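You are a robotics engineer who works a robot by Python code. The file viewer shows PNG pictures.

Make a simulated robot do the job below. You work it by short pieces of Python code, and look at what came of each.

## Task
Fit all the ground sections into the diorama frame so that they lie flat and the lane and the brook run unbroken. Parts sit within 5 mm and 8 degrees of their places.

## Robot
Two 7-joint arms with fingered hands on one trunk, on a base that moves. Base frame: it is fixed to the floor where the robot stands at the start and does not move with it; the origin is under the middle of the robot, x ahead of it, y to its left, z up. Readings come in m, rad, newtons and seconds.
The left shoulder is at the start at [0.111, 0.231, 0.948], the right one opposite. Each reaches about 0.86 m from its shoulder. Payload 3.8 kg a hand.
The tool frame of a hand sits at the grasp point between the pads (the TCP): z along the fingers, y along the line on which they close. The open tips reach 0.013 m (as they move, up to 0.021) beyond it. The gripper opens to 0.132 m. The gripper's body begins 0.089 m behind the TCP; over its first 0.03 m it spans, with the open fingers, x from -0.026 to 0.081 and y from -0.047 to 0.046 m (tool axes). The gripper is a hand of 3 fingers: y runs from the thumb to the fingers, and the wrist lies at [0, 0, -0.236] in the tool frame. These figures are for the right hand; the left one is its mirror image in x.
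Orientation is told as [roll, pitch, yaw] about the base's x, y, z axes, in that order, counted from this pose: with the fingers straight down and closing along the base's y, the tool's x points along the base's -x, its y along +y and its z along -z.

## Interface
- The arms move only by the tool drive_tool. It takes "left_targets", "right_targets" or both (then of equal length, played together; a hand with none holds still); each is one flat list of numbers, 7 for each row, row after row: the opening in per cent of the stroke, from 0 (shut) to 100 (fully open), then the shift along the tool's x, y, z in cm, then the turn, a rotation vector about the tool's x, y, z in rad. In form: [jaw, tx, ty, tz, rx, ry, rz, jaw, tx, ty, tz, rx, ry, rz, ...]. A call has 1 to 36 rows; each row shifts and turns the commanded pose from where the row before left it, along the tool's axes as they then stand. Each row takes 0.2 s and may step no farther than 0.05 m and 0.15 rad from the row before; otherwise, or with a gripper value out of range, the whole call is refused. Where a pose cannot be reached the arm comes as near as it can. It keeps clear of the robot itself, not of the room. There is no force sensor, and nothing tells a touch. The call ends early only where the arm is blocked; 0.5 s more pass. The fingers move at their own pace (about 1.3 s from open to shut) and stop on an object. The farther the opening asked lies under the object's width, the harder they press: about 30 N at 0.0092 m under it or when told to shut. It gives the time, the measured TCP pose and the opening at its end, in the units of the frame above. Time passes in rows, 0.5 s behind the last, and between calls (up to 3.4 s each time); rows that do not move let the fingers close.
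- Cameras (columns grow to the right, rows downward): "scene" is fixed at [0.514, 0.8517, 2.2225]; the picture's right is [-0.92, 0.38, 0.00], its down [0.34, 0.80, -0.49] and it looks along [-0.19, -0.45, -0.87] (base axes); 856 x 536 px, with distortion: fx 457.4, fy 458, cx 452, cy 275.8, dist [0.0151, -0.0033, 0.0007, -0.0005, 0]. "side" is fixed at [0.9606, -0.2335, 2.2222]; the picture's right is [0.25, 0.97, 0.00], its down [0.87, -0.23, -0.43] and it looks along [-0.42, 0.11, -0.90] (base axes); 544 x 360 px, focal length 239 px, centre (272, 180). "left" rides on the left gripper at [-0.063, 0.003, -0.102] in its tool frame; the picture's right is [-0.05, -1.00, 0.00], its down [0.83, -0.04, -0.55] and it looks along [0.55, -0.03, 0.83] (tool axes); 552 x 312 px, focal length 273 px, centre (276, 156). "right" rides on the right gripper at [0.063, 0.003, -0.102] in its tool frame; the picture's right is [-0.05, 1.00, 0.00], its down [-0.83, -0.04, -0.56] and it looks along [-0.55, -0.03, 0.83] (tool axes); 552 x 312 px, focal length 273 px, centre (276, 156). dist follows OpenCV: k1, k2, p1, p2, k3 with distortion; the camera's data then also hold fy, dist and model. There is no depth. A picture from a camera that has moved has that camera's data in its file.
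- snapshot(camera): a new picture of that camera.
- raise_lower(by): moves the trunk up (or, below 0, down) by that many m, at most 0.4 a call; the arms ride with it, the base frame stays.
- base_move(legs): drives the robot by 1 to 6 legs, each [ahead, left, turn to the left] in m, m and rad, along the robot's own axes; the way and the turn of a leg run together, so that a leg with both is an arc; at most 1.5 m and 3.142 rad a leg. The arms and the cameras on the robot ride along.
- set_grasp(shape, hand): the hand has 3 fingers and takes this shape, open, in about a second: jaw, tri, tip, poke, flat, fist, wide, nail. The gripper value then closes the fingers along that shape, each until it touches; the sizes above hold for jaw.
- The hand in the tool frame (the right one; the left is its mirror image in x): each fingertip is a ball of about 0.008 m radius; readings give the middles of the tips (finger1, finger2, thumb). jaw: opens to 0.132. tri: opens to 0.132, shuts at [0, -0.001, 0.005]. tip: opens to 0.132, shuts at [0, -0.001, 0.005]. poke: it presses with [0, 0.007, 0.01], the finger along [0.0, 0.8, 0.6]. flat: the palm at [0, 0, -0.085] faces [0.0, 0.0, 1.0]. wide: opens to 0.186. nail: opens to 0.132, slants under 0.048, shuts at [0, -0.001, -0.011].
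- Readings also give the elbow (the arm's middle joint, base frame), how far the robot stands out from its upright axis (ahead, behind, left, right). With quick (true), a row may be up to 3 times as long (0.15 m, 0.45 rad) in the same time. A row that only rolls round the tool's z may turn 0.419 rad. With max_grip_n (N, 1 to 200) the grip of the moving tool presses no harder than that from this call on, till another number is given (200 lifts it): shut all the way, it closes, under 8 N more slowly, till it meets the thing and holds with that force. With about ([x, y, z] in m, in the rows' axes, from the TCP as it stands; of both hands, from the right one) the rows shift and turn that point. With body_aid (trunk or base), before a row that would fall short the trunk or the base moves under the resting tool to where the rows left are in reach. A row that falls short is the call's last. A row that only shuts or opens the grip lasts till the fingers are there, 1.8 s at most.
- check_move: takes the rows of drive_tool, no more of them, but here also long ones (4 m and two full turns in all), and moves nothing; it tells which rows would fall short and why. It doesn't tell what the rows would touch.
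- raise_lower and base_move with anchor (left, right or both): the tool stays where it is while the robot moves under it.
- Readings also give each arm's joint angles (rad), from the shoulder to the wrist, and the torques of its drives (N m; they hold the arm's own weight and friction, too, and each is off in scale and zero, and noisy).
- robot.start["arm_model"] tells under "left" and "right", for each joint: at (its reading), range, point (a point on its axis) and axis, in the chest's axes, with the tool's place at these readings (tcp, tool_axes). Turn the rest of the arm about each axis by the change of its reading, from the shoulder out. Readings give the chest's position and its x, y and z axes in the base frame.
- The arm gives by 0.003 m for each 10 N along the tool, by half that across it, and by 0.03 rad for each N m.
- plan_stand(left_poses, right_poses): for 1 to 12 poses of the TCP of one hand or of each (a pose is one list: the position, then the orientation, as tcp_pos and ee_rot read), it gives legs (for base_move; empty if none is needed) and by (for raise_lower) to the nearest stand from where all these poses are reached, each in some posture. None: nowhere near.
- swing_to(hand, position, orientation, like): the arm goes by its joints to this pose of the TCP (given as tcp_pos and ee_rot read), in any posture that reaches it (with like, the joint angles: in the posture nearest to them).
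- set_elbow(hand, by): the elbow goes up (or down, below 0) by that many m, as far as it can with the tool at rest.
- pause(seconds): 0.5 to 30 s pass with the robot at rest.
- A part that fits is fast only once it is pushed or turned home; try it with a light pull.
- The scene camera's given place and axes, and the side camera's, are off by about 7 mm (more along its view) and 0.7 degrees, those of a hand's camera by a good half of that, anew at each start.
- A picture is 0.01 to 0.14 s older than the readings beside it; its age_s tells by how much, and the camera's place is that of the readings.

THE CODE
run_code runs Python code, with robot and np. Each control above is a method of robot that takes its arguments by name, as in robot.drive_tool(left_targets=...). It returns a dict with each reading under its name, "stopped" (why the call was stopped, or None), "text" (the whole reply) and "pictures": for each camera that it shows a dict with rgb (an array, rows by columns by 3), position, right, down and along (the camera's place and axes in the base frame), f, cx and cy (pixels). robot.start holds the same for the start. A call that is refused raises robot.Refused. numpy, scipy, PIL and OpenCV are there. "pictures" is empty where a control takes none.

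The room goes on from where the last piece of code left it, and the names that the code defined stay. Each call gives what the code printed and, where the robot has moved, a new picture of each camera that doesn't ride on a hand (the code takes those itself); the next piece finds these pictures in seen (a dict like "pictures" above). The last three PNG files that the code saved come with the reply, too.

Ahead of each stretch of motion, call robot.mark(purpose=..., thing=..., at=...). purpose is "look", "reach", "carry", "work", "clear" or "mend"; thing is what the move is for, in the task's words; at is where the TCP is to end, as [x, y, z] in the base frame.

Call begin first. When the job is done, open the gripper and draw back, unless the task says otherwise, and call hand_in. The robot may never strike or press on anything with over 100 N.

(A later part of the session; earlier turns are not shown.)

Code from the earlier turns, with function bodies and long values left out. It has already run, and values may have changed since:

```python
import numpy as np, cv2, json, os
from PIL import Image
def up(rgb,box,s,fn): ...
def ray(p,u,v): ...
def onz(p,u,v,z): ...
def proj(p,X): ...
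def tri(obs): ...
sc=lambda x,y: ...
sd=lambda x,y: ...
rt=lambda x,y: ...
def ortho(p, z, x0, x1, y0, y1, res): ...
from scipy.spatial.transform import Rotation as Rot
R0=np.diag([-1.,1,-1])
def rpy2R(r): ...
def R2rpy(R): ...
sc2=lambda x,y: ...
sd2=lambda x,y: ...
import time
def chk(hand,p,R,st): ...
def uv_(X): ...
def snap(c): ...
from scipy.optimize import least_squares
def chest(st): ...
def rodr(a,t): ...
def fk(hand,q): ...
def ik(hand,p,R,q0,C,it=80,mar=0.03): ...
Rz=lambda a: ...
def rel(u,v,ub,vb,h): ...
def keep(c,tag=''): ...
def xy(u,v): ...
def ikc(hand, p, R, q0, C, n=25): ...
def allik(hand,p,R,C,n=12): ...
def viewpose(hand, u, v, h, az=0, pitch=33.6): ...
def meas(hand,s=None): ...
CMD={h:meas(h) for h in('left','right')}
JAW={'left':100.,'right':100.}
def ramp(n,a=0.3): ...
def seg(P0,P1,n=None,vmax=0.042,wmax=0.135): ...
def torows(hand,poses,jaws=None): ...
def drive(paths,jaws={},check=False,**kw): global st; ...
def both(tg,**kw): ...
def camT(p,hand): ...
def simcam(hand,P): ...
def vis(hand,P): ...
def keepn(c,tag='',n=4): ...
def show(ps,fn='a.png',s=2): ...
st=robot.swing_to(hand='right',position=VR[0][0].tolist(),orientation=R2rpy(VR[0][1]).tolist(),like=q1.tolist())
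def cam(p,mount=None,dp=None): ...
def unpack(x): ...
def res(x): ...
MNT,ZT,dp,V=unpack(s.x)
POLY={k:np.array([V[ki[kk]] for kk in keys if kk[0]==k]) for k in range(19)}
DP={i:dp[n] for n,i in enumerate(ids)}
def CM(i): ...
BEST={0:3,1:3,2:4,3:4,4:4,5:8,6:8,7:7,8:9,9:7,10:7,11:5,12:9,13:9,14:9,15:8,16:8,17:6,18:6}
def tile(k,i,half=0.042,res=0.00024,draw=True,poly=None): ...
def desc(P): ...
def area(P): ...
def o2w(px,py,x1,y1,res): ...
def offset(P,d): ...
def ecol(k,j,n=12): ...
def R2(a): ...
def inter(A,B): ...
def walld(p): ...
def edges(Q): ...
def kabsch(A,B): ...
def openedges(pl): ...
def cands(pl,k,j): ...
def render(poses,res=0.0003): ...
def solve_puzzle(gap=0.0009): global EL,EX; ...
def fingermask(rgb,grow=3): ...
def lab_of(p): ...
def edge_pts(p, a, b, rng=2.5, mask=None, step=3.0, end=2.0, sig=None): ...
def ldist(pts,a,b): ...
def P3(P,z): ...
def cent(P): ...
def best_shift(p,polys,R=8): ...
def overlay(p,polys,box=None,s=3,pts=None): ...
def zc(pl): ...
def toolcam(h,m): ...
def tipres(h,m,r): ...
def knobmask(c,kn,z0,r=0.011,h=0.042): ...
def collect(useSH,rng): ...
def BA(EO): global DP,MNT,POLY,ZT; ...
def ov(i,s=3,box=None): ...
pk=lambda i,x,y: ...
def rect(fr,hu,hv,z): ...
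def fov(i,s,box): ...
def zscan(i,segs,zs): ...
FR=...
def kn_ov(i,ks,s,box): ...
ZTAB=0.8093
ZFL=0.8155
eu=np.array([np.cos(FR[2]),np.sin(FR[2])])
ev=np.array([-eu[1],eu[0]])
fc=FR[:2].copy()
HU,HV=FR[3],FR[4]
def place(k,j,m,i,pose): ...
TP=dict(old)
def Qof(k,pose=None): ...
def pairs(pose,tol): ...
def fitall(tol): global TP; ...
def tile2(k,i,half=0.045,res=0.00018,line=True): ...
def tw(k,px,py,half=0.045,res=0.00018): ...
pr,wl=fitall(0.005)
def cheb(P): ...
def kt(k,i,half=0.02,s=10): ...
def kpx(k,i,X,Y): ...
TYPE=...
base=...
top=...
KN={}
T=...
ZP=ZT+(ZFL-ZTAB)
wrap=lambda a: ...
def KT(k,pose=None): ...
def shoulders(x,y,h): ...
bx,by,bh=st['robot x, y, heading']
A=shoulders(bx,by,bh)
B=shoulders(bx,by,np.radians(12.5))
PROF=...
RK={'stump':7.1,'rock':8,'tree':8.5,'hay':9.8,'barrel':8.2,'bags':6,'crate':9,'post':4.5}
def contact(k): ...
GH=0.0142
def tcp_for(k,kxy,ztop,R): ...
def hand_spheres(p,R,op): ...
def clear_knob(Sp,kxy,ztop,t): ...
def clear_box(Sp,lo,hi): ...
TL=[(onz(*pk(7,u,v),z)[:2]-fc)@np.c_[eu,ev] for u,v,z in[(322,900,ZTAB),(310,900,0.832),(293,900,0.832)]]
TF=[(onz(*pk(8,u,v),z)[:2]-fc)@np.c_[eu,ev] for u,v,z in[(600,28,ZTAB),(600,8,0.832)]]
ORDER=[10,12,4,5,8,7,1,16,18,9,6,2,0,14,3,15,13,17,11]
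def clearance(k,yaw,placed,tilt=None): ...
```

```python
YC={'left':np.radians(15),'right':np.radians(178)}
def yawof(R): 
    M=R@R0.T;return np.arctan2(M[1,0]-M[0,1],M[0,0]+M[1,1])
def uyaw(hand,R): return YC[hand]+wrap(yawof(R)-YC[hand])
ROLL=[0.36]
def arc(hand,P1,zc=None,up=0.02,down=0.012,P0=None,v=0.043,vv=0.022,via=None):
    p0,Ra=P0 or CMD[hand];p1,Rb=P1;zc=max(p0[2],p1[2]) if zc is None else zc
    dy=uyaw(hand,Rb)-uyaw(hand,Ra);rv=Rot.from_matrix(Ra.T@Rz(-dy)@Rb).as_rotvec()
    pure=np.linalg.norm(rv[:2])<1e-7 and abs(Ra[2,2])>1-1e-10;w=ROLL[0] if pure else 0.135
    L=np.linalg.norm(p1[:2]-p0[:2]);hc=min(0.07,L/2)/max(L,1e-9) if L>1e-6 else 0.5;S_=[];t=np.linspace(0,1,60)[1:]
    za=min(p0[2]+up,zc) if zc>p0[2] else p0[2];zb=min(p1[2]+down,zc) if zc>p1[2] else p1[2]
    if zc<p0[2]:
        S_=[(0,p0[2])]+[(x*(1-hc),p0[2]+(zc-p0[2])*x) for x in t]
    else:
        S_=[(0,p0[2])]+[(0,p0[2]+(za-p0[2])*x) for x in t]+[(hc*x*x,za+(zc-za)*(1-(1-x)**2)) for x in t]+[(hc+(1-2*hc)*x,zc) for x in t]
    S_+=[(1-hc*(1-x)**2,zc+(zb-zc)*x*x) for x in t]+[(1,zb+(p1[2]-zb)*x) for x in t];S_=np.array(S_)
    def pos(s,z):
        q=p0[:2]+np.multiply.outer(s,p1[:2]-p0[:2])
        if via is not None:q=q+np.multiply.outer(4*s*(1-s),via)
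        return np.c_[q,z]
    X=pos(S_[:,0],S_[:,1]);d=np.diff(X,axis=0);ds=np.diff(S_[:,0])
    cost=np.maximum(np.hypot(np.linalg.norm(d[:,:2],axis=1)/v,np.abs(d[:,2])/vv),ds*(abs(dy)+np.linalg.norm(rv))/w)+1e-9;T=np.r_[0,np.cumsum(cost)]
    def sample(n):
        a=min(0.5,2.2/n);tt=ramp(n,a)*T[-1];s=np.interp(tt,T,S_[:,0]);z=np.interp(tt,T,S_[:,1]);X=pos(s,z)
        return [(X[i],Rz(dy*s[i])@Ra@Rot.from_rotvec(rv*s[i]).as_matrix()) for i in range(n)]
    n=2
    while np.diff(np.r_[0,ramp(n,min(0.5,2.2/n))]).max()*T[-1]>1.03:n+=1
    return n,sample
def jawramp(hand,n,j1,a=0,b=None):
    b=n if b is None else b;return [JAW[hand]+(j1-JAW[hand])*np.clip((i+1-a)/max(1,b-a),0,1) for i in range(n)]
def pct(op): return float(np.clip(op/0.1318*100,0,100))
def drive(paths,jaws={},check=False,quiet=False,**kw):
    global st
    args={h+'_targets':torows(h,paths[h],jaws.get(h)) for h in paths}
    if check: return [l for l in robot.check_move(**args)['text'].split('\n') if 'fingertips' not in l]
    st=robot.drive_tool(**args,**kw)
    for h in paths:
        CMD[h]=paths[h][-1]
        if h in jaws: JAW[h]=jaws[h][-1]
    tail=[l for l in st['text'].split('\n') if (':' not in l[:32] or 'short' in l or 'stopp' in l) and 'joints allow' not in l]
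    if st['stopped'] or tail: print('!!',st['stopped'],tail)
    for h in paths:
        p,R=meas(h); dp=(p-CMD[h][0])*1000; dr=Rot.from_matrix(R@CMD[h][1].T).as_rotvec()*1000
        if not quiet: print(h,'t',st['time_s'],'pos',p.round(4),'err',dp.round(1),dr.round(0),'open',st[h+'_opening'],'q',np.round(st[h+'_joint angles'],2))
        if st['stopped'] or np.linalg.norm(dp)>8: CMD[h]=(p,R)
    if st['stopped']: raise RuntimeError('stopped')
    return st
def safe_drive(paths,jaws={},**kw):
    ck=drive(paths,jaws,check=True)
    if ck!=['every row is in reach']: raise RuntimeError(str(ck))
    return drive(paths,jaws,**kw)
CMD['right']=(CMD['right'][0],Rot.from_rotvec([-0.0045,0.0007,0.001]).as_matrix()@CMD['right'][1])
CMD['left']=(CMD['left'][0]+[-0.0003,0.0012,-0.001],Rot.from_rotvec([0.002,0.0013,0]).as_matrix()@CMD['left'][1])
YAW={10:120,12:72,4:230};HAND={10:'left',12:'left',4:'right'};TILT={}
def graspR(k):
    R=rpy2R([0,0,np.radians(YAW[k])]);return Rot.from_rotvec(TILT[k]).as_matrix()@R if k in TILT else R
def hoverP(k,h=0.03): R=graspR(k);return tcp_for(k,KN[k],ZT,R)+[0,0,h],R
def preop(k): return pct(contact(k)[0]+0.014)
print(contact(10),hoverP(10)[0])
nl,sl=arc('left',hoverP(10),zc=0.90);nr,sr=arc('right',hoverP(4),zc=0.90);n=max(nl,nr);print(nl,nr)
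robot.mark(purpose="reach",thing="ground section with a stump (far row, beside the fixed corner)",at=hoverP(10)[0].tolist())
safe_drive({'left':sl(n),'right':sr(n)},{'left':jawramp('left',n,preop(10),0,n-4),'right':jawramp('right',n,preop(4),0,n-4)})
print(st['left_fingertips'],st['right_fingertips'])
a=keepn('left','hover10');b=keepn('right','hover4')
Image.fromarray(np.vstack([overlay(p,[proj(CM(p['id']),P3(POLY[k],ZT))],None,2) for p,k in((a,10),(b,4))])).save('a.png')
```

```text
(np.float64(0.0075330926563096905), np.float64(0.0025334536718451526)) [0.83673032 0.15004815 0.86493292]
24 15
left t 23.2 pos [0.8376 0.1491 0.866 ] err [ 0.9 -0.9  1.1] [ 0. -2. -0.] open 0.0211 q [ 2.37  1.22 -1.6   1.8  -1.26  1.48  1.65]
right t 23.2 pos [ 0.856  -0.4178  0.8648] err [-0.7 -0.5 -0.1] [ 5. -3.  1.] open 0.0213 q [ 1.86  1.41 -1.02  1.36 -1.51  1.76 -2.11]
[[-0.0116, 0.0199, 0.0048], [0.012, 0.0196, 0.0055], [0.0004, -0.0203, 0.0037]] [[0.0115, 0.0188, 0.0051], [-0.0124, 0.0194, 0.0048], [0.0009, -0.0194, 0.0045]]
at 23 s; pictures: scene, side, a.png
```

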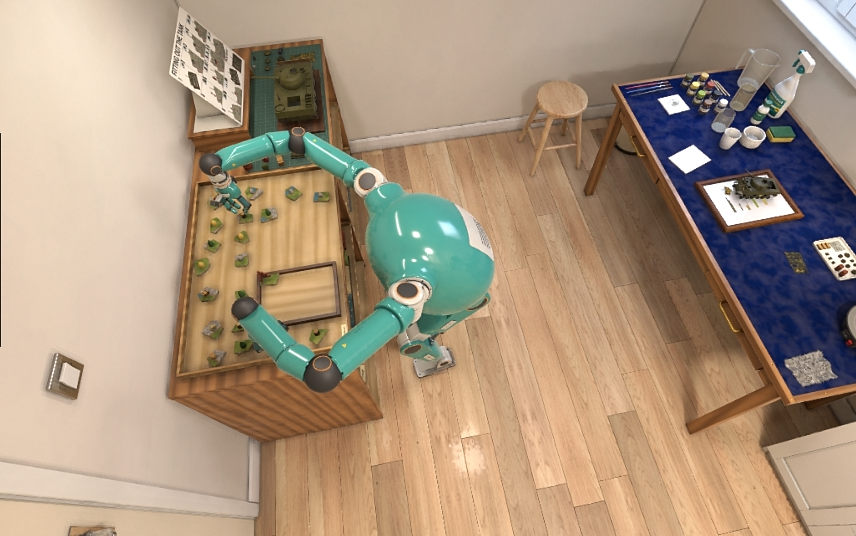

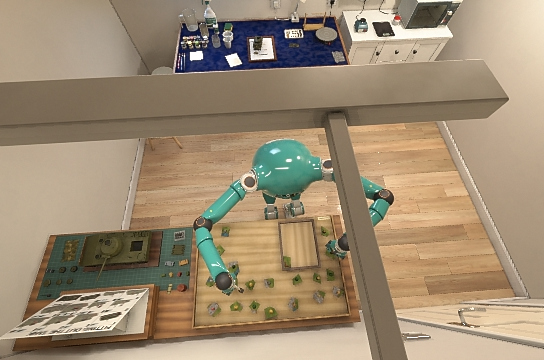

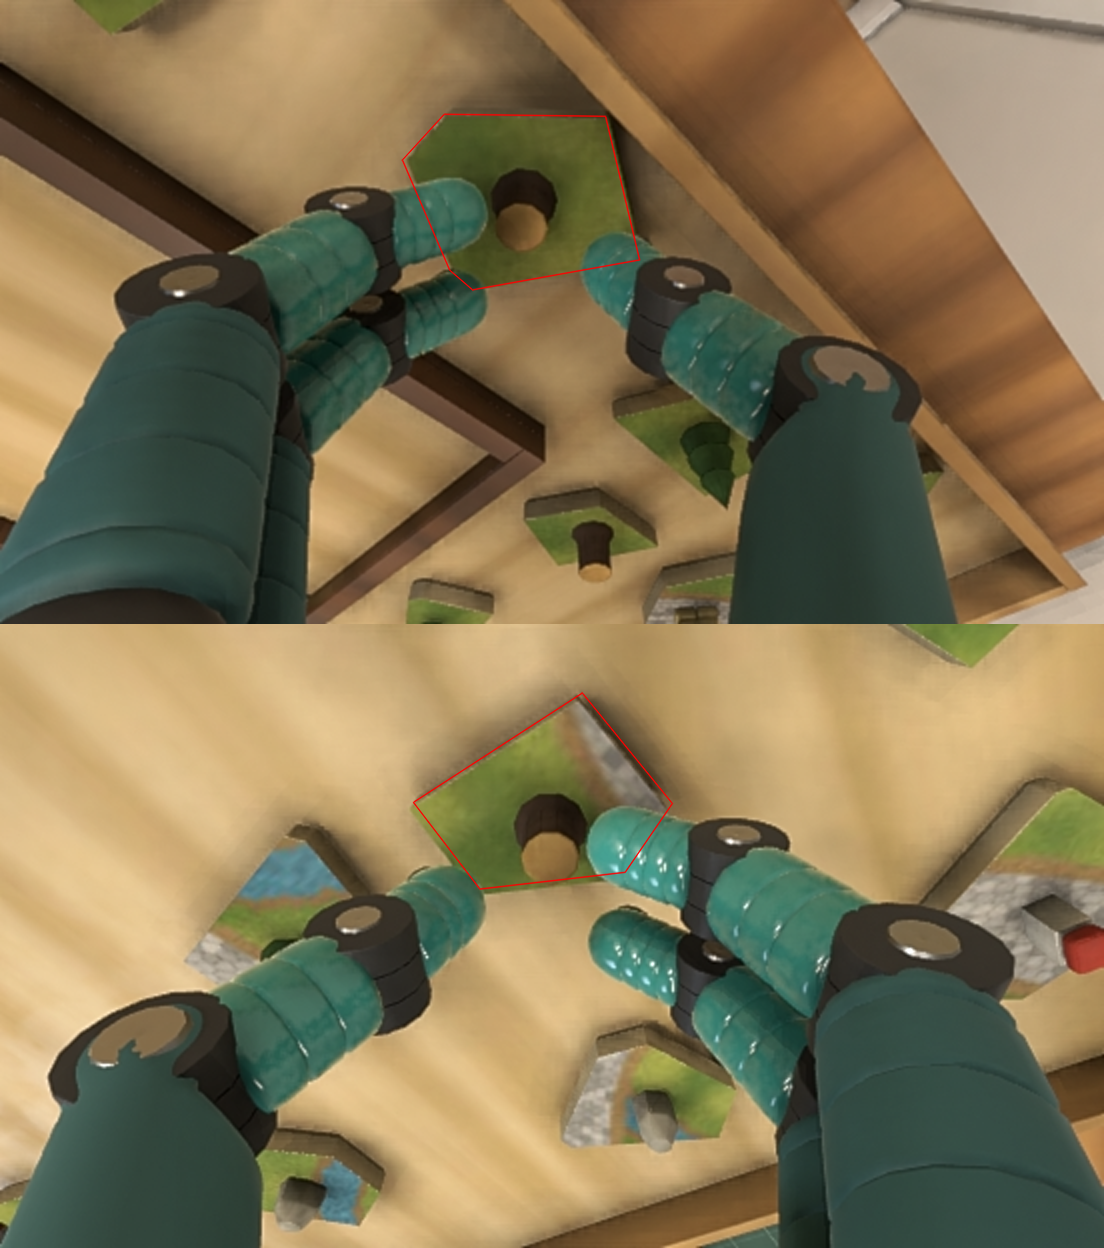

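```python
def toolray(h,X,Y):
    c,M=toolcam(h,MNT[h]);u,v=(X+.5)/2-.5,((Y%624)+.5)/2-.5;return c,M@[(u-275.5)/272.7,(v-155.5)/272.7,1]
for h,sg,L in(('right',1,[('f1d',738,833,.0122),('f2d',707,951,-.0122),('f1m',923,937,.0122),('td',357,919,0),('tm',140,1035,0)]),('left',-1,[('f1d',348,199,.0122),('f2d',366,303,-.0122),('f1m',188,279,.0122),('td',682,276,0),('tm',851,364,0)])):
    for nm,X,Y,x in L:
        c,d=toolray(h,X,Y);print(h,nm,[((c+d*(sg*(x+w)-c[0])/d[0])*1000).round(1).tolist() for w in(0.008,0.010)])
```

```text
right f1d [[20.2, 33.9, -10.1], [22.2, 32.3, -14.5]]
right f2d [[-4.2, 32.0, -8.9], [-2.2, 31.1, -11.6]]
right f1m [[20.2, 46.2, -41.0], [22.2, 43.9, -43.8]]
right td [[8.0, -30.9, -12.2], [10.0, -29.5, -15.5]]
right tm [[8.0, -52.1, -39.6], [10.0, -49.8, -41.7]]
left f1d [[-20.2, 34.3, -10.1], [-22.2, 32.5, -14.9]]
left f2d [[4.2, 34.9, -7.9], [2.2, 33.8, -11.0]]
left f1m [[-20.2, 46.6, -41.0], [-22.2, 44.2, -44.2]]
left td [[-8.0, -30.2, -11.6], [-10.0, -29.2, -15.2]]
left tm [[-8.0, -52.3, -37.9], [-10.0, -50.4, -40.5]]
at 23 s; pictures: none, as the robot has not moved
```

```python
FING={1:np.array([[0,0,8.2],[7,8.5,8.8],[13.5,17,10],[17.5,27,9.8],[21.5,37,10.3],[26,47,11.5],[26,60,11.5],[25,75,11.5],[24,90,12]])/1000,-1:np.array([[0,0,8.2],[5,9,8.8],[10.5,18,10],[17,27,9.8],[24,36,10.3],[31,45,11.5],[30,60,11.5],[28,75,11.5],[25,90,12]])/1000}
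def hand_spheres(p,R,op):
    return np.array([np.r_[p+R@[x,-0.0005+s*(0.0085+op/2+dy),0.0045-h],r] for x,s in((0.0122,1),(-0.0122,1),(0,-1)) for dy,h,r in FING[s]])
print(np.round(clearance(10,np.radians(120),[]),4),np.round(clearance(12,np.radians(72),[10]),4),np.round(clearance(4,np.radians(230),[10,12]),4))
THK=0.0112
POSE={k:(0.,np.zeros(2)) for k in range(20)};PLACED=[19];HELD={'left':None,'right':None}
def ztop(k): return ZP if k in PLACED else ZT
def planar(k): 
    th,t=POSE[k];return Rz(th),np.r_[t,ztop(k)]
def toolpose(h,c):
    ct,Mt=toolcam(h,MNT[h]);M=np.array([c['right'],c['down'],c['along']]).T;R=M@Mt.T;return c['position']-R@ct,R
def fillhull(m,c,X):
    if ((X-c['position'])@c['along']).min()<0.015:return
    cv2.fillConvexPoly(m,cv2.convexHull(np.clip(proj(c,X),-3000,3000).round().astype(np.int32)),1)
AA=np.linspace(0,2*np.pi,12,endpoint=False)
def knobpts(k,T):
    X=np.vstack([np.c_[KN[k][0]+(r+1.2)/1000*np.cos(AA),KN[k][1]+(r+1.2)/1000*np.sin(AA),np.full(12,z/1000+0.0005)] for z,r in zip(*PROF[TYPE[k]])]);return X@T[0].T+T[1]
def boxpts(lo,hi): return np.array([np.r_[fc+eu*a+ev*b,z] for a in(lo[0],hi[0]) for b in(lo[1],hi[1]) for z in(lo[2],hi[2])])
def grow(m,g): return cv2.dilate(m.astype(np.uint8),cv2.getStructuringElement(cv2.MORPH_ELLIPSE,(2*g+1,2*g+1)))>0
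def handmask(p):
    if 'hm' in p:return p['hm']
    h=p['cam'];ct,Mt=toolcam(h,MNT[h]);c=dict(position=ct,right=Mt[:,0],down=Mt[:,1],along=Mt[:,2],f=272.7,cx=275.5,cy=155.5)
    Sp=hand_spheres(np.zeros(3),np.eye(3),p['state'][h+'_opening']);m=np.zeros((312,552),np.uint8)
    dirs=np.array([[np.cos(a)*np.cos(b),np.sin(a)*np.cos(b),np.sin(b)] for a in AA for b in(-1.2,-0.6,0,0.6,1.2)]);n=len(FING[1])
    for f in range(3):
        for i in range(n-1):
            fillhull(m,c,np.vstack([s[:3]+dirs*s[3] for s in Sp[f*n+i:f*n+i+2]]))
    f=cv2.GaussianBlur(p['rgb'],(0,0),0.8).astype(float);r,g,b=f[...,0],f[...,1],f[...,2]
    col=((g>r*1.25+3)&(b>r*1.15+3)&(b>g*0.72)&(b<g*1.05))|((f.max(-1)<80)&(f.max(-1)-f.min(-1)<12))
    col=cv2.morphologyEx(col.astype(np.uint8),cv2.MORPH_OPEN,np.ones((3,3),np.uint8))>0
    p['hm']=grow((m>0)|(col&grow(m,9)),3);return p['hm']
def seam(k,j):
    for a,b,m,i in pr:
        if (a,b)==(k,j) and m in PLACED:return m,i
        if (m,i)==(k,j) and a in PLACED:return a,b
    return None
def iswall(k,j): return any((a,b)==(k,j) for a,b,w in wl)
def fitpic(p,held=None,hsig=(0.002,0.002,0.0007,0.015,0.015,0.05),free={},rngs=(4,2.5,1.5),skip=(),dp0=None,dsig=(0.0008,0.0008,0.0006,0.0012,0.0012,0.0012),update=True,psig=0.00025):
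    """held=(k,R,t): pose of the section in the tool frame. free: {k:sigma} of resting sections."""
    h=p['cam'];hm=handmask(p);c=cam(p,MNT[h],dp0)
    others={v[0] for v in HELD.values() if v}|({held[0]} if held else set())
    ks=[]
    for k in range(20):
        if k in others or k in skip:continue
        T=planar(k);X=P3(POLY[k],0)@T[0].T+T[1]
        if ((X-c['position'])@c['along']).min()<0.03 or np.linalg.norm(X.mean(0)-c['position'])>0.3:continue
        uv=proj(c,X)
        if ((uv[:,0]>0)&(uv[:,0]<552)&(uv[:,1]>0)&(uv[:,1]<312)).any():ks.append(k)
    nh=6 if held else 0;x=np.zeros(6+nh+3*len(ks));x[:6]=0 if dp0 is None else dp0
    if held:kc=np.r_[KN[held[0]],0.0097]
    def model(x):
        c=cam(p,MNT[h],x[:6]);Ts={}
        for n,k in enumerate(ks):
            d=x[6+nh+3*n:9+nh+3*n];th,t=POSE[k];c0=POLY[k].mean(0);Ts[k]=(Rz(th+d[2]),np.r_[R2(th)@c0+t+d[:2]-R2(th+d[2])@c0,ztop(k)])
        Hh=None
        if held:
            Rh=Rot.from_rotvec(x[9:12]).as_matrix()@held[1];Hh=(Rh,held[1]@kc+held[2]+x[6:9]-Rh@kc)
            tp,tR=toolpose(h,c);Ts[held[0]]=(tR@Hh[0],tR@Hh[1]+tp)
        V={k:P3(POLY[k],0)@T[0].T+T[1] for k,T in Ts.items()}
        V['in']=rect(FR,HU,HV,FR[6]);V['out']=rect(FR,HU+FR[5],HV+FR[5],FR[6]);V['floor']=rect(FR,HU,HV,ZFL)
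        return c,Ts,V,Hh
    def clip(c,A,B):
        t=np.linspace(0,1,61);X=A+np.outer(t,B-A);z=(X-c['position'])@c['along'];ok=z>0.03;uv=proj(c,X)
        ok&=(uv[:,0]>-25)&(uv[:,0]<577)&(uv[:,1]>-25)&(uv[:,1]<337)
        return (t[ok][0],t[ok][-1]) if ok.sum()>1 else None
    sig=np.r_[dsig,hsig if held else [],np.ravel([[free.get(k,psig)]*2+[free.get(k,psig)/0.035] for k in ks])]
    for rng in rngs:
        c,Ts,V,Hh=model(x);m=np.zeros((312,552),np.uint8)
        for k in Ts:
            if k<19 and not(held and k==held[0]):fillhull(m,c,knobpts(k,Ts[k]))
        fillhull(m,c,boxpts((0.111,-0.093,ZP),(0.124,-0.058,ZP+0.062)));fillhull(m,c,boxpts((0.078,-0.093,ZP),(0.124,-0.08,ZP+0.055)))
        mh=np.zeros_like(m);mk=np.zeros_like(m)
        if held:
            k=held[0];fillhull(mk,c,knobpts(k,Ts[k]));fillhull(mh,c,np.vstack([V[k],V[k]-Ts[k][0][:,2]*THK]))
        mheld=hm|grow(mk,1);mrest=mheld|grow(m,1)|grow(mh,int(rng)+2)
        obs=[]
        for key,X in V.items():
            if key=='floor':continue
            for j in range(len(X)):
                isH=held and key==held[0]
                if key in PLACED and not isH and(seam(key,j) or iswall(key,j)):continue
                A,B=X[j],X[(j+1)%len(X)];tt=clip(c,A,B)
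                if tt is None:continue
                a,b=proj(c,np.array([A+(B-A)*tt[0],A+(B-A)*tt[1]]));mm=mheld if isH else mrest
                if key=='in':
                    mm=mm.astype(np.uint8)
                    for k in PLACED:
                        if k in V: fillhull(mm,c,P3(offset(V[k][:,:2],0.004),FR[6]))
                    mm=mm>0
                q=edge_pts(p,a,b,rng,mm,step=3 if key not in('in','out') else 5)
                if len(q)>1:obs.append((key,j,tt,q))
        def res(x,raw=False):
            c,Ts,V,_=model(x);r=[]
            for key,j,tt,q in obs:
                X=V[key];A,B=X[j],X[(j+1)%len(X)];a,b=proj(c,np.array([A+(B-A)*tt[0],A+(B-A)*tt[1]]));r.append(ldist(q,a,b))
            if raw:return r
            fs=0.25*rng+0.1;r=np.concatenate([np.sign(e)*np.sqrt(2*np.log1p((e/fs)**2/2))*fs/np.sqrt(0.35**2+len(e)*0.25**2) for e in r]) if r else np.zeros(0)
            return np.r_[r,x/sig]
        s=least_squares(res,x,x_scale=sig,max_nfev=8);x=s.x
    c,Ts,V,Hh=model(x);sd=np.sqrt(np.diag(np.linalg.inv(s.jac.T@s.jac)));rr=res(x,True)
    out=dict(c=c,Ts=Ts,V=V,H=Hh,x=x,sd=sd,obs=obs,tool=toolpose(h,c),ks=ks,p=p,rr=rr,held=held[0] if held else None)
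    txt='dp %s sd %s'%((x[:6]*1000).round(1),(sd[:3]*1000).round(2))
    if held:txt+=' | held d %s sd %s edges %s'%((x[6:12]*1000).round(1),(sd[6:12]*1000).round(1),[(o[1],len(o[3]),round(float(np.median(e)),1)) for o,e in zip(obs,rr) if o[0]==held[0]])
    for n,k in enumerate(ks):
        d=x[6+nh+3*n:9+nh+3*n]
        if k in free:
            txt+=' | P%d d %s sd %s edges %s'%(k,(d*1000).round(1),(sd[6+nh+3*n:9+nh+3*n]*1000).round(1),[(o[1],len(o[3]),round(float(np.median(e)),1)) for o,e in zip(obs,rr) if o[0]==k])
        if update and (k in free): POSE[k]=(np.arctan2(Ts[k][0][1,0],Ts[k][0][0,0]),Ts[k][1][:2])
    out['txt']=txt;DP[p['id']]=x[:6];p['fit']=out;return out
def fitim(o,s=3,box=(110,0,442,230),extra=[],pts=True):
    c=o['c'];im=cv2.resize(np.clip((o['p']['rgb']/255.)**0.85*265,0,255).astype(np.uint8),None,fx=s,fy=s,interpolation=cv2.INTER_CUBIC)
    f=lambda q:tuple((((q+.5)*s-.5)*16).round().astype(int).tolist())
    for key,j,tt,q in o['obs']:
        X=o['V'][key];A,B=X[j],X[(j+1)%len(X)];a,b=proj(c,np.array([A+(B-A)*tt[0],A+(B-A)*tt[1]]));d=(b-a)/np.linalg.norm(b-a)
        for e in q:
            e2=a+d*((e-a)@d);cv2.circle(im,f(e2),12,(255,0,255) if key==o['held'] else (255,0,0),-1,cv2.LINE_AA,4)
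    for X,col in extra: cv2.polylines(im,[np.array([f(q) for q in proj(c,X)])],True,col,1,cv2.LINE_AA,4)
    return im[box[1]*s:box[3]*s,box[0]*s:box[2]*s]
t=time.time();oa=fitpic(a,free={10:0.0003});ob=fitpic(b,free={4:0.0003});print(oa['txt']);print(ob['txt'],time.time()-t)
for o,h in((oa,'left'),(ob,'right')):print((o['tool'][0]-CMD[h][0])*1000,Rot.from_matrix(o['tool'][1]@CMD[h][1].T).as_rotvec()*1000)
Image.fromarray(np.vstack([fitim(o,2,(0,0,552,312)) for o in(oa,ob)])).save('a.png')
```

```text
[0.008 0.01 ] [0.0136 0.0171] [0.0416 0.0107]
dp [-0.7 -0.2  0.1  0.8 -0.2 -0.1] sd [0.27 0.24 0.23] | P10 d [ 0.1  0.2 -5. ] sd [0.2 0.2 5.5] edges [(0, 14, 0.3), (2, 3, 0.4), (3, 9, -0.0), (4, 25, 0.2), (5, 19, 0.0)]
dp [ 1.5  0.3 -1.1  1.  -0.7  1.1] sd [0.23 0.21 0.2 ] | P4 d [-0.  0. -1.] sd [0.2 0.2 5.1] edges [(0, 21, -0.0), (2, 14, -0.1), (3, 10, -0.0), (4, 32, -0.0)] 3.8842504024505615
[1.06560409 0.79498678 0.07450526] [ 0.21343337 -4.01898886 -3.05919759]
[-0.45351194 -0.24104707 -0.22680883] [ 4.27009055 -2.67086797 -0.91961929]
at 23 s; pictures: a.png
```

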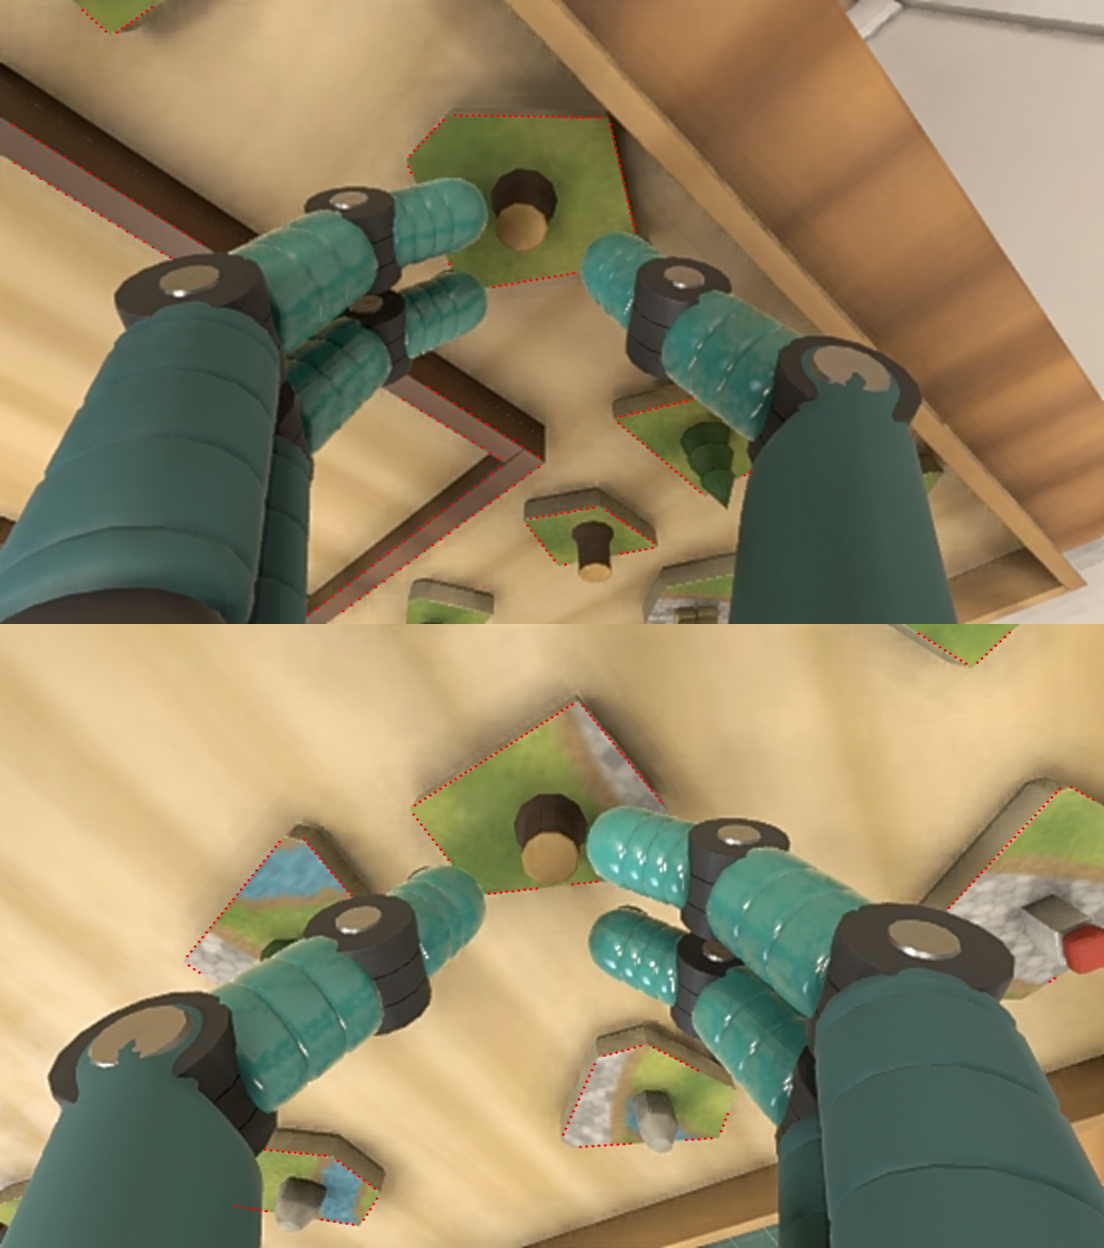

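```python
def line(hand,P1,n=None,v=0.012,P0=None):
    p0,Ra=P0 or CMD[hand];p1,Rb=P1;rv=Rot.from_matrix(Ra.T@Rb).as_rotvec()
    n=n or max(2,int(np.ceil(np.linalg.norm(p1-p0)/v))+1);s=np.sin(np.pi/2*np.arange(1,n+1)/n)**1.3
    return [(p0+(p1-p0)*x,Ra@Rot.from_rotvec(rv*x).as_matrix()) for x in s]
def knobxy(k): return R2(POSE[k][0])@KN[k]+POSE[k][1]
HIN={}
def grasp(k,o,force=8,dz=0.0):
    h=HAND[k];R=CMD[h][1];tgt=tcp_for(k,knobxy(k),ZT+dz,R);err=o['tool'][0]-CMD[h][0]
    robot.mark(purpose="reach",thing=NAME(k),at=tgt.tolist())
    path=line(h,(tgt-err,R));path+=[path[-1]];j=[JAW[h]]*(len(path)-1)+[0]
    drive({h:path},{h:j},max_grip_n=force)
    p=keepn(h,'grasp%d'%k);p['k']=k
    g=fitpic(p,free={k:0.002});print('tips',st[h+'_fingertips']);print(g['txt'])
    tp,tR=g['tool'];T=g['Ts'][k];HIN[k]=(tR.T@T[0],tR.T@(T[1]-tp));HELD[h]=(k,)
    print('tool-target mm',((tp-tgt)*1000).round(1),'knob in tool',((HIN[k][0]@np.r_[KN[k],0]+HIN[k][1])*1000).round(1),'expected open',round(contact(k)[0],4))
    return g
NM={'stump':'stump','rock':'rock','tree':'fir','hay':'haystack','barrel':'barrel','bags':'sandbags','crate':'crate','post':'milestone'}
def NAME(k): return 'ground section with the %s (no. %d)'%(NM[TYPE[k]],k)
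g=grasp(10,oa)
Image.fromarray(fitim(g,4,(110,20,442,260))).save('a.png')
```

```text
left t 25.3 pos [0.8345 0.1488 0.8365] err [-1.3 -0.6  1.6] [ 0. -4. -3.] open 0.0032 q [ 2.33  1.21 -1.64  1.82 -1.3   1.41  1.67]
tips [[-0.0113, 0.0103, 0.0062], [0.0117, 0.0102, 0.0064], [-0.0005, -0.0143, 0.0051]]
dp [-1.2  1.1 -0.6  1.7 -1.  -0.5] sd [0.26 0.24 0.2 ] | P10 d [-0.8 -0.3 -6.9] sd [0.2 0.2 7.9] edges [(0, 9, 0.4), (3, 10, -0.0), (4, 31, 0.3), (5, 18, -0.1)]
tool-target mm [-0.8 -1.4  0.6] knob in tool [-0.9  2.  14.8] expected open 0.0075
at 25 s; pictures: scene, side, a.png
```

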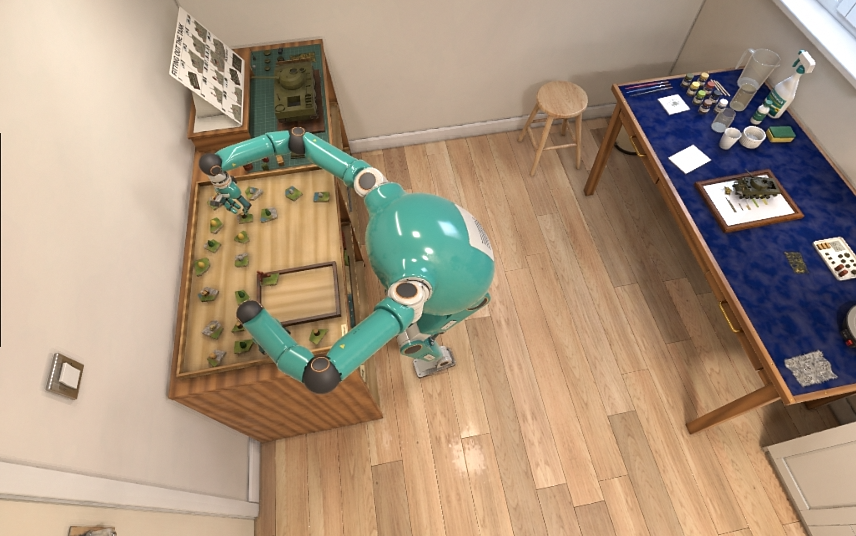

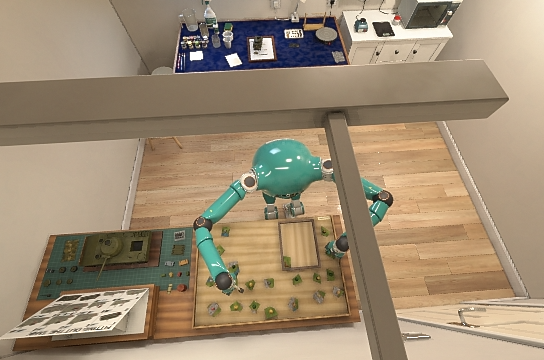

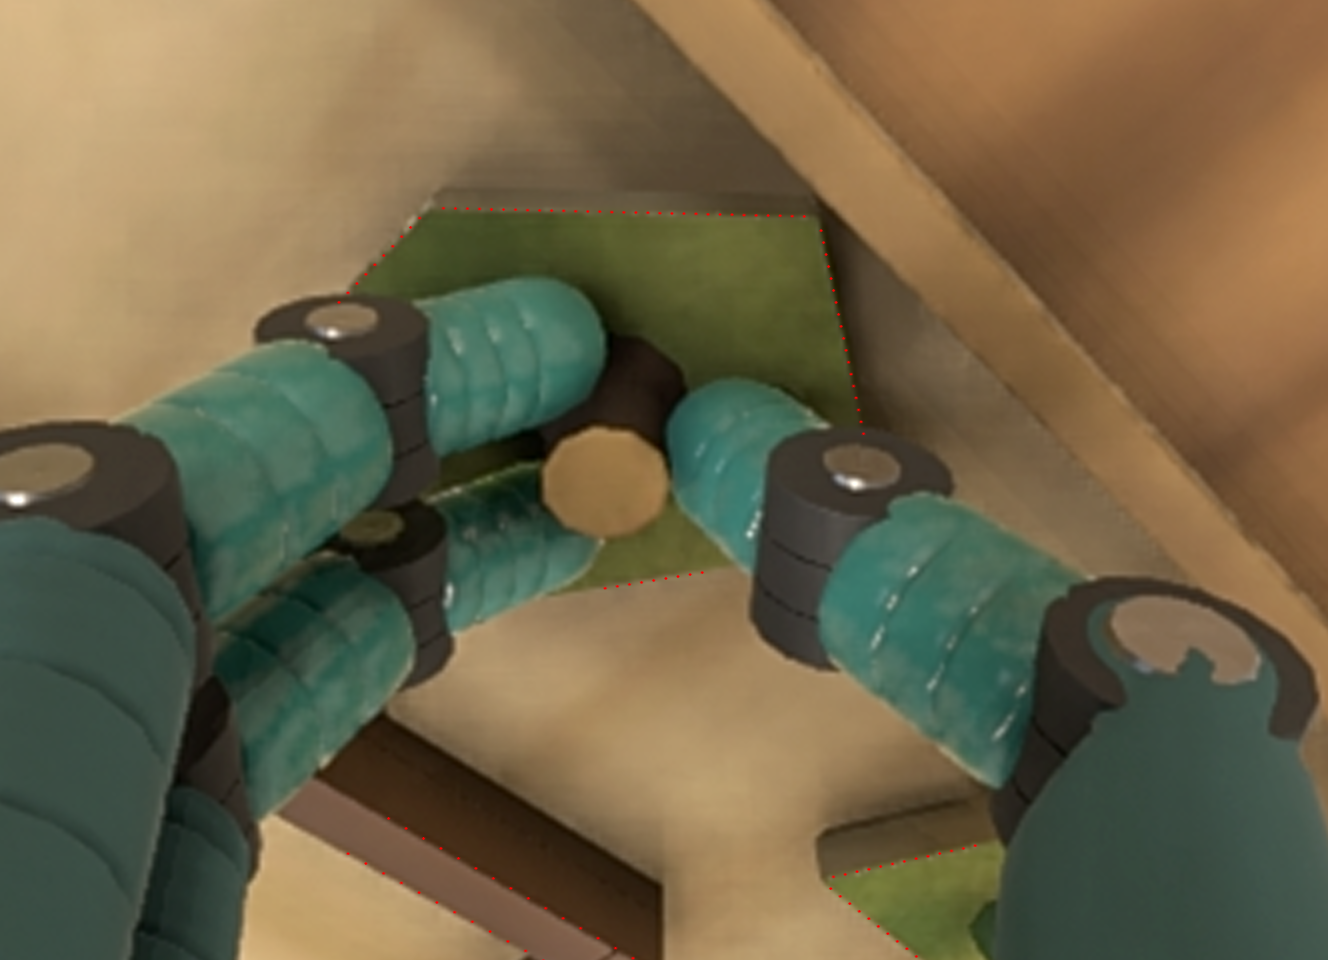

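```python
def sep(A,B):
    s=-1
    for P,Q in((A,B),(B,A)):
        E=np.roll(P,-1,0)-P;n=np.c_[-E[:,1],E[:,0]];n/=np.linalg.norm(n,axis=1)[:,None]
        s=max(s,((Q@n.T).min(0)-(n*P).sum(1)).max())
    return s
WN=['far','near','left','right']
def gaps(Q,k=None):
    g={m:sep(Q,Qof(m,POSE)) for m in PLACED if m!=k and np.linalg.norm(Qof(m,POSE).mean(0)-Q.mean(0))<0.09};w=np.array([walld(v) for v in Q]).min(0)
    g.update({WN[i]:w[i] for i in range(4)});return {a:b for a,b in g.items() if b<0.012}
def gtxt(g): return ' '.join('%s:%.1f'%(a,b*1000) for a,b in g.items())
GOAL=dict(TP)
def regoal(g=0.0005,gw=0.001):
    fr=[k for k in range(19) if k not in PLACED];c0={k:POLY[k].mean(0) for k in POLY}
    def un(x):
        P={k:POSE[k] for k in PLACED};P.update({k:(x[3*n],x[3*n+1:3*n+3]-R2(x[3*n])@c0[k]) for n,k in enumerate(fr)});return P
    xn=np.ravel([np.r_[TP[k][0],R2(TP[k][0])@c0[k]+TP[k][1]] for k in fr])
    def res(x):
        P=un(x);Q={k:Qof(k,P) for k in P};r=[]
        for k,j,m,i in pr:
            if k in PLACED and m in PLACED:continue
            a,b=edges(Q[k])[j];c,e=edges(Q[m])[i];w=min(1,np.linalg.norm(b-a)/0.03);d=(ldist(np.array([c,e]),a,b)-g)*1000
            r+=list(w*np.where(d<0,2*d,0.7*d))
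        for k,j,w in wl:
            if k in PLACED:continue
            d=np.array([walld(v)[w]-gw for v in edges(Q[k])[j]])*1000
            r+=list(np.where(d<0,2*d,d*(0.7 if w in(0,3) else 0.05)))+[0.5*(d[0]-d[1])]
        return np.r_[r,(x-xn)*np.tile([8,60,60],len(fr))]
    s=least_squares(res,xn,loss='soft_l1',f_scale=0.5,x_scale=1e-3,max_nfev=25);GOAL.update(un(s.x))
def dev(k,pose):
    c=cent(POLY[k]);d=R2(pose[0])@c+pose[1]-R2(TP[k][0])@c-TP[k][1];return np.round([d@eu*1000,d@ev*1000,np.degrees(wrap(pose[0]-TP[k][0]))],1)
def entry(k,rad=0.004):
    Q=Qof(k,GOAL);best=(-1,None)
    for r in np.arange(0,rad+1e-6,0.0005):
        for a in np.radians(np.arange(0,360,5)):
            d=r*np.array([np.cos(a),np.sin(a)]);s=min(gaps(Q+d,k).values(),default=0.01)-0.03*r
            if s>best[0]:best=(s,d)
    return best[1]
def toolfor(k,pose,z,level=True):
    Rh,th=HIN[k];R=Rz(pose[0])@Rh.T;kc=np.r_[KN[k],0]
    if level is not True:R=Rz(yawof(R)-yawof(level))@level
    return np.r_[KT(k,{k:pose}),z]-R@(Rh@kc+th),R
def shifted(pose,d): return (pose[0],pose[1]+d)
def carry(k,lift=0.016,rad=0.004,zc=0.905,other=None,via=None):
    h=HAND[k];regoal();d=entry(k,rad);print('goal dev',dev(k,GOAL[k]),'gaps',gtxt(gaps(Qof(k,GOAL),k)),'| entry',(np.array([d@eu,d@ev])*1000).round(1),gtxt(gaps(Qof(k,GOAL)+d,k)))
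    P=toolfor(k,shifted(GOAL[k],d),ZP+lift,level=CMD[h][1]);ENT[k]=d
    n,s=arc(h,P,zc=zc,up=0.03,down=0.025,via=via);paths={};jaws={}
    if other:
        h2,P2,zc2,j2=other;n2,s2=arc(h2,P2,zc=zc2);n=max(n,n2);paths[h2]=s2(n);jaws[h2]=jawramp(h2,n,j2,n//2,n)
    paths[h]=s(n);robot.mark(purpose="carry",thing=NAME(k),at=toolfor(k,GOAL[k],ZP)[0].tolist())
    safe_drive(paths,jaws);return look(k,'over')
ENT={}
def look(k,tag,hsig=(0.0015,0.0015,0.0005,0.012,0.012,0.04),free={},**kw):
    h=HAND[k];p=keepn(h,'%s%d'%(tag,k));o=fitpic(p,held=(k,*HIN[k]),hsig=hsig,free=free,**kw);HIN[k]=o['H'];print(o['txt']);report(o);return o
def report(o):
    k=o['held'];R,t=o['Ts'][k];th=np.arctan2(R[1,0]-R[0,1],R[0,0]+R[1,1]);kb=R@np.r_[KN[k],-THK/2]+t;o['pose']=(th,kb[:2]-R2(th)@KN[k]);o['z']=(R@np.r_[KN[k],0]+t)[2]
    c=cent(POLY[k]);d=R2(th)@c+o['pose'][1]-R2(GOAL[k][0])@c-GOAL[k][1];h=HAND[k]
    print('   vs goal u,v %.1f %.1f th %.1f; height %.1f; tilt'%(d@eu*1000,d@ev*1000,np.degrees(wrap(th-GOAL[k][0])),(o['z']-ZP)*1000),np.degrees(R[:2,2]).round(1),'gaps',gtxt(gaps(Qof(k,{k:o['pose']}),k)),'| arm err',((o['tool'][0]-CMD[h][0])*1000).round(1),(Rot.from_matrix(o['tool'][1]@CMD[h][1].T).as_rotvec()*1000).round(0))
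o=carry(10,zc=0.915)
Image.fromarray(fitim(o,3,(40,0,512,312),[(P3(POLY[19],ZP),(0,255,255))])).save('a.png')
```

```text
goal dev [0.4 0.3 0.3] gaps 19:0.4 far:1.0 | entry [-2.3  3.3] 19:3.5 far:3.3
Traceback (most recent call last):
  File "code38", line 60, in <module>
    o=carry(10,zc=0.915)
  File "code38", line 52, in carry
    safe_drive(paths,jaws);return look(k,'over')
    ~~~~~~~~~~^^^^^^^^^^^^
  File "code34", line 52, in safe_drive
    return drive(paths,jaws,**kw)
  File "code34", line 37, in drive
    st=robot.drive_tool(**args,**kw)
Refused: row 6 steps farther than a row can; nothing moved
at 25 s; pictures: scene, side
```

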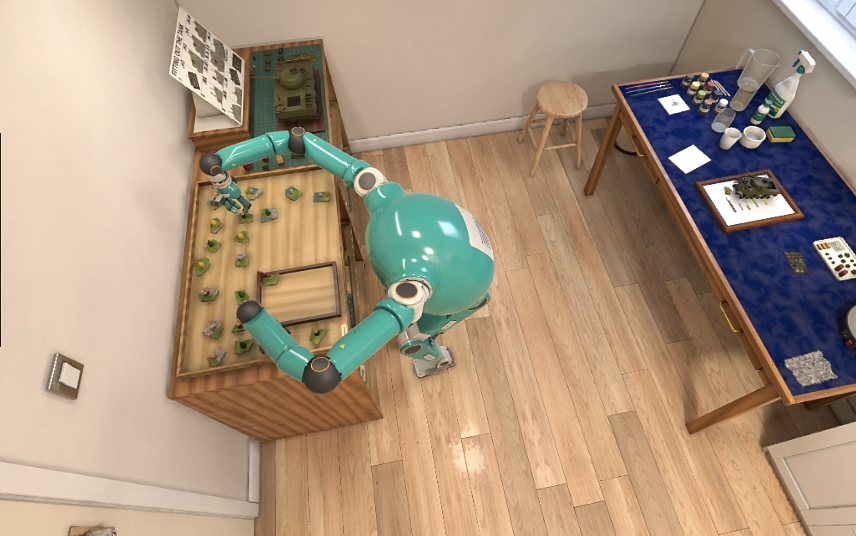

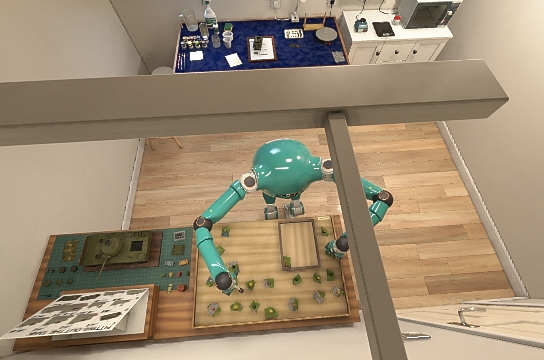

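```python
ROLL[0]=0.14
o=carry(10,zc=0.915)
Image.fromarray(fitim(o,3,(40,0,512,312),[(P3(POLY[19],ZP),(0,255,255))])).save('a.png')
```

```text
goal dev [0.4 0.3 0.3] gaps 19:0.4 far:1.0 | entry [-2.3  3.3] 19:3.5 far:3.3
left t 28.3 pos [ 0.8327 -0.0593  0.8586] err [ 1.9 -0.4  0.9] [-2.  3. -2.] open 0.0042 q [ 2.36  0.63 -1.48  1.39 -1.29  1.53  0.83]
dp [-1.4  1.7  1.   0.1 -0.3  0.5] sd [0.19 0.29 0.28] | held d [-0.1  1.2  0.4 -3.1  4.7  6. ] sd [ 0.2  0.2  0.5 11.8 11.8  9.5] edges [(3, 10, 0.2), (4, 23, -0.8), (5, 18, 0.3)]
   vs goal u,v -3.7 4.2 th -0.4; height 15.8; tilt [0.6 0. ] gaps 19:4.2 far:4.8 | arm err [-0.1  0.6  0.2] [-1.  0. -1.]
at 28 s; pictures: scene, side, a.png
```

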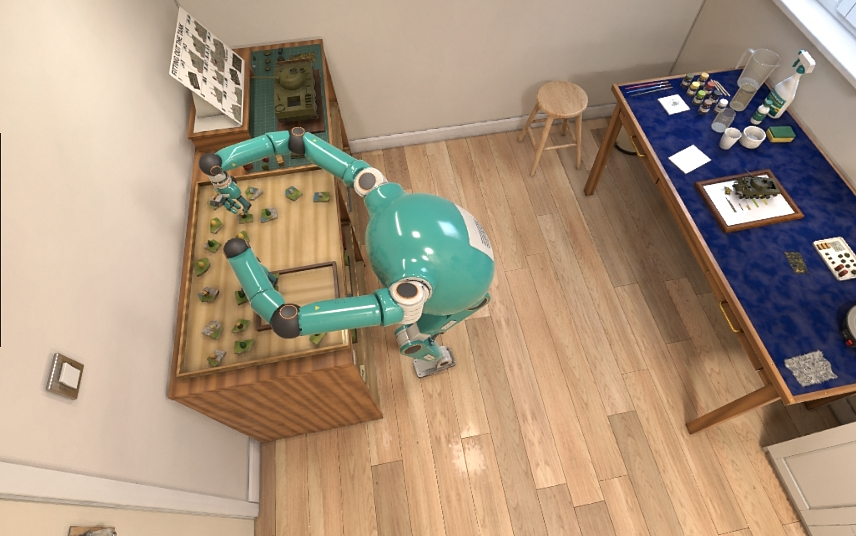

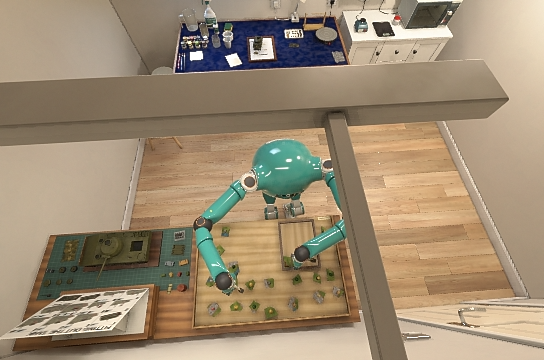

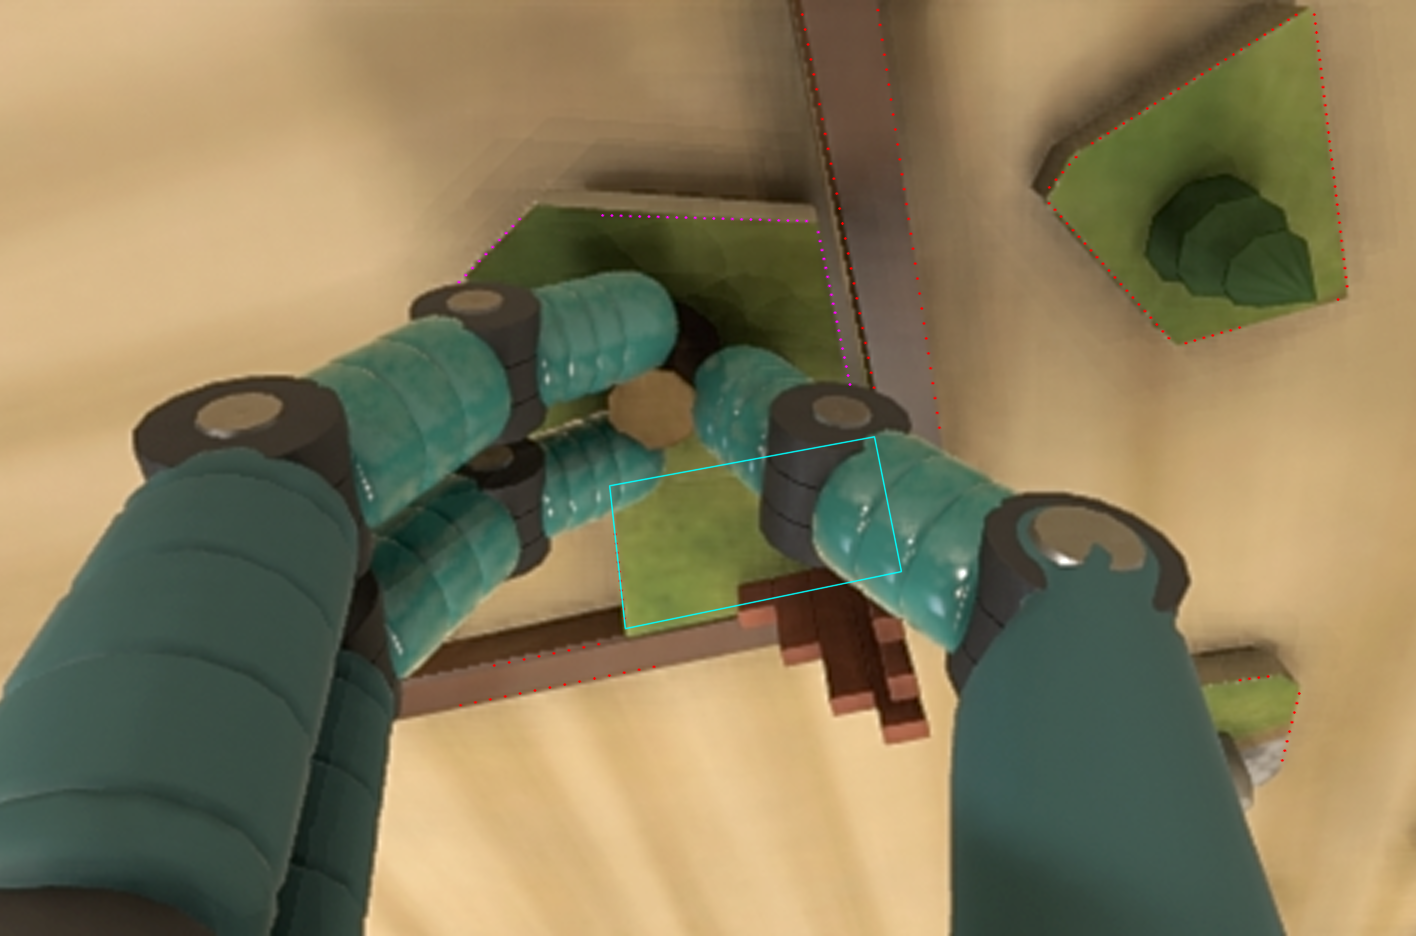

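```python
def zoom(p,box,s,gam=0.7): 
    return cv2.resize(np.clip((p['rgb'][box[1]:box[3],box[0]:box[2]]/255.)**gam*270,0,255).astype(np.uint8),None,fx=s,fy=s,interpolation=cv2.INTER_CUBIC)
print(st['left_fingertips'],g['p']['state']['left_fingertips'])
p2=keepn('left','again')
Image.fromarray(np.vstack([zoom(q,(180,50,350,180),6) for q in(g['p'],o['p'])])).save('a.png')
print(np.abs(p2['rgb'].astype(float)/p2['rgb'].mean()-o['p']['rgb']/o['p']['rgb'].mean()).mean()*128,p2['position'],o['p']['position'],p2['st'])
```

```text
[[-0.0125, 0.0083, 0.0057], [0.0127, 0.0099, 0.0057], [-0.0007, -0.0093, 0.0038]] [[-0.0113, 0.0103, 0.0062], [0.0117, 0.0102, 0.0064], [-0.0005, -0.0143, 0.0051]]
0.7089689898756192 [ 0.8597 -0.0032  0.9591] [ 0.8597 -0.0032  0.9591] {'stopped': None, 'taken': ''}
at 28 s; pictures: a.png
```

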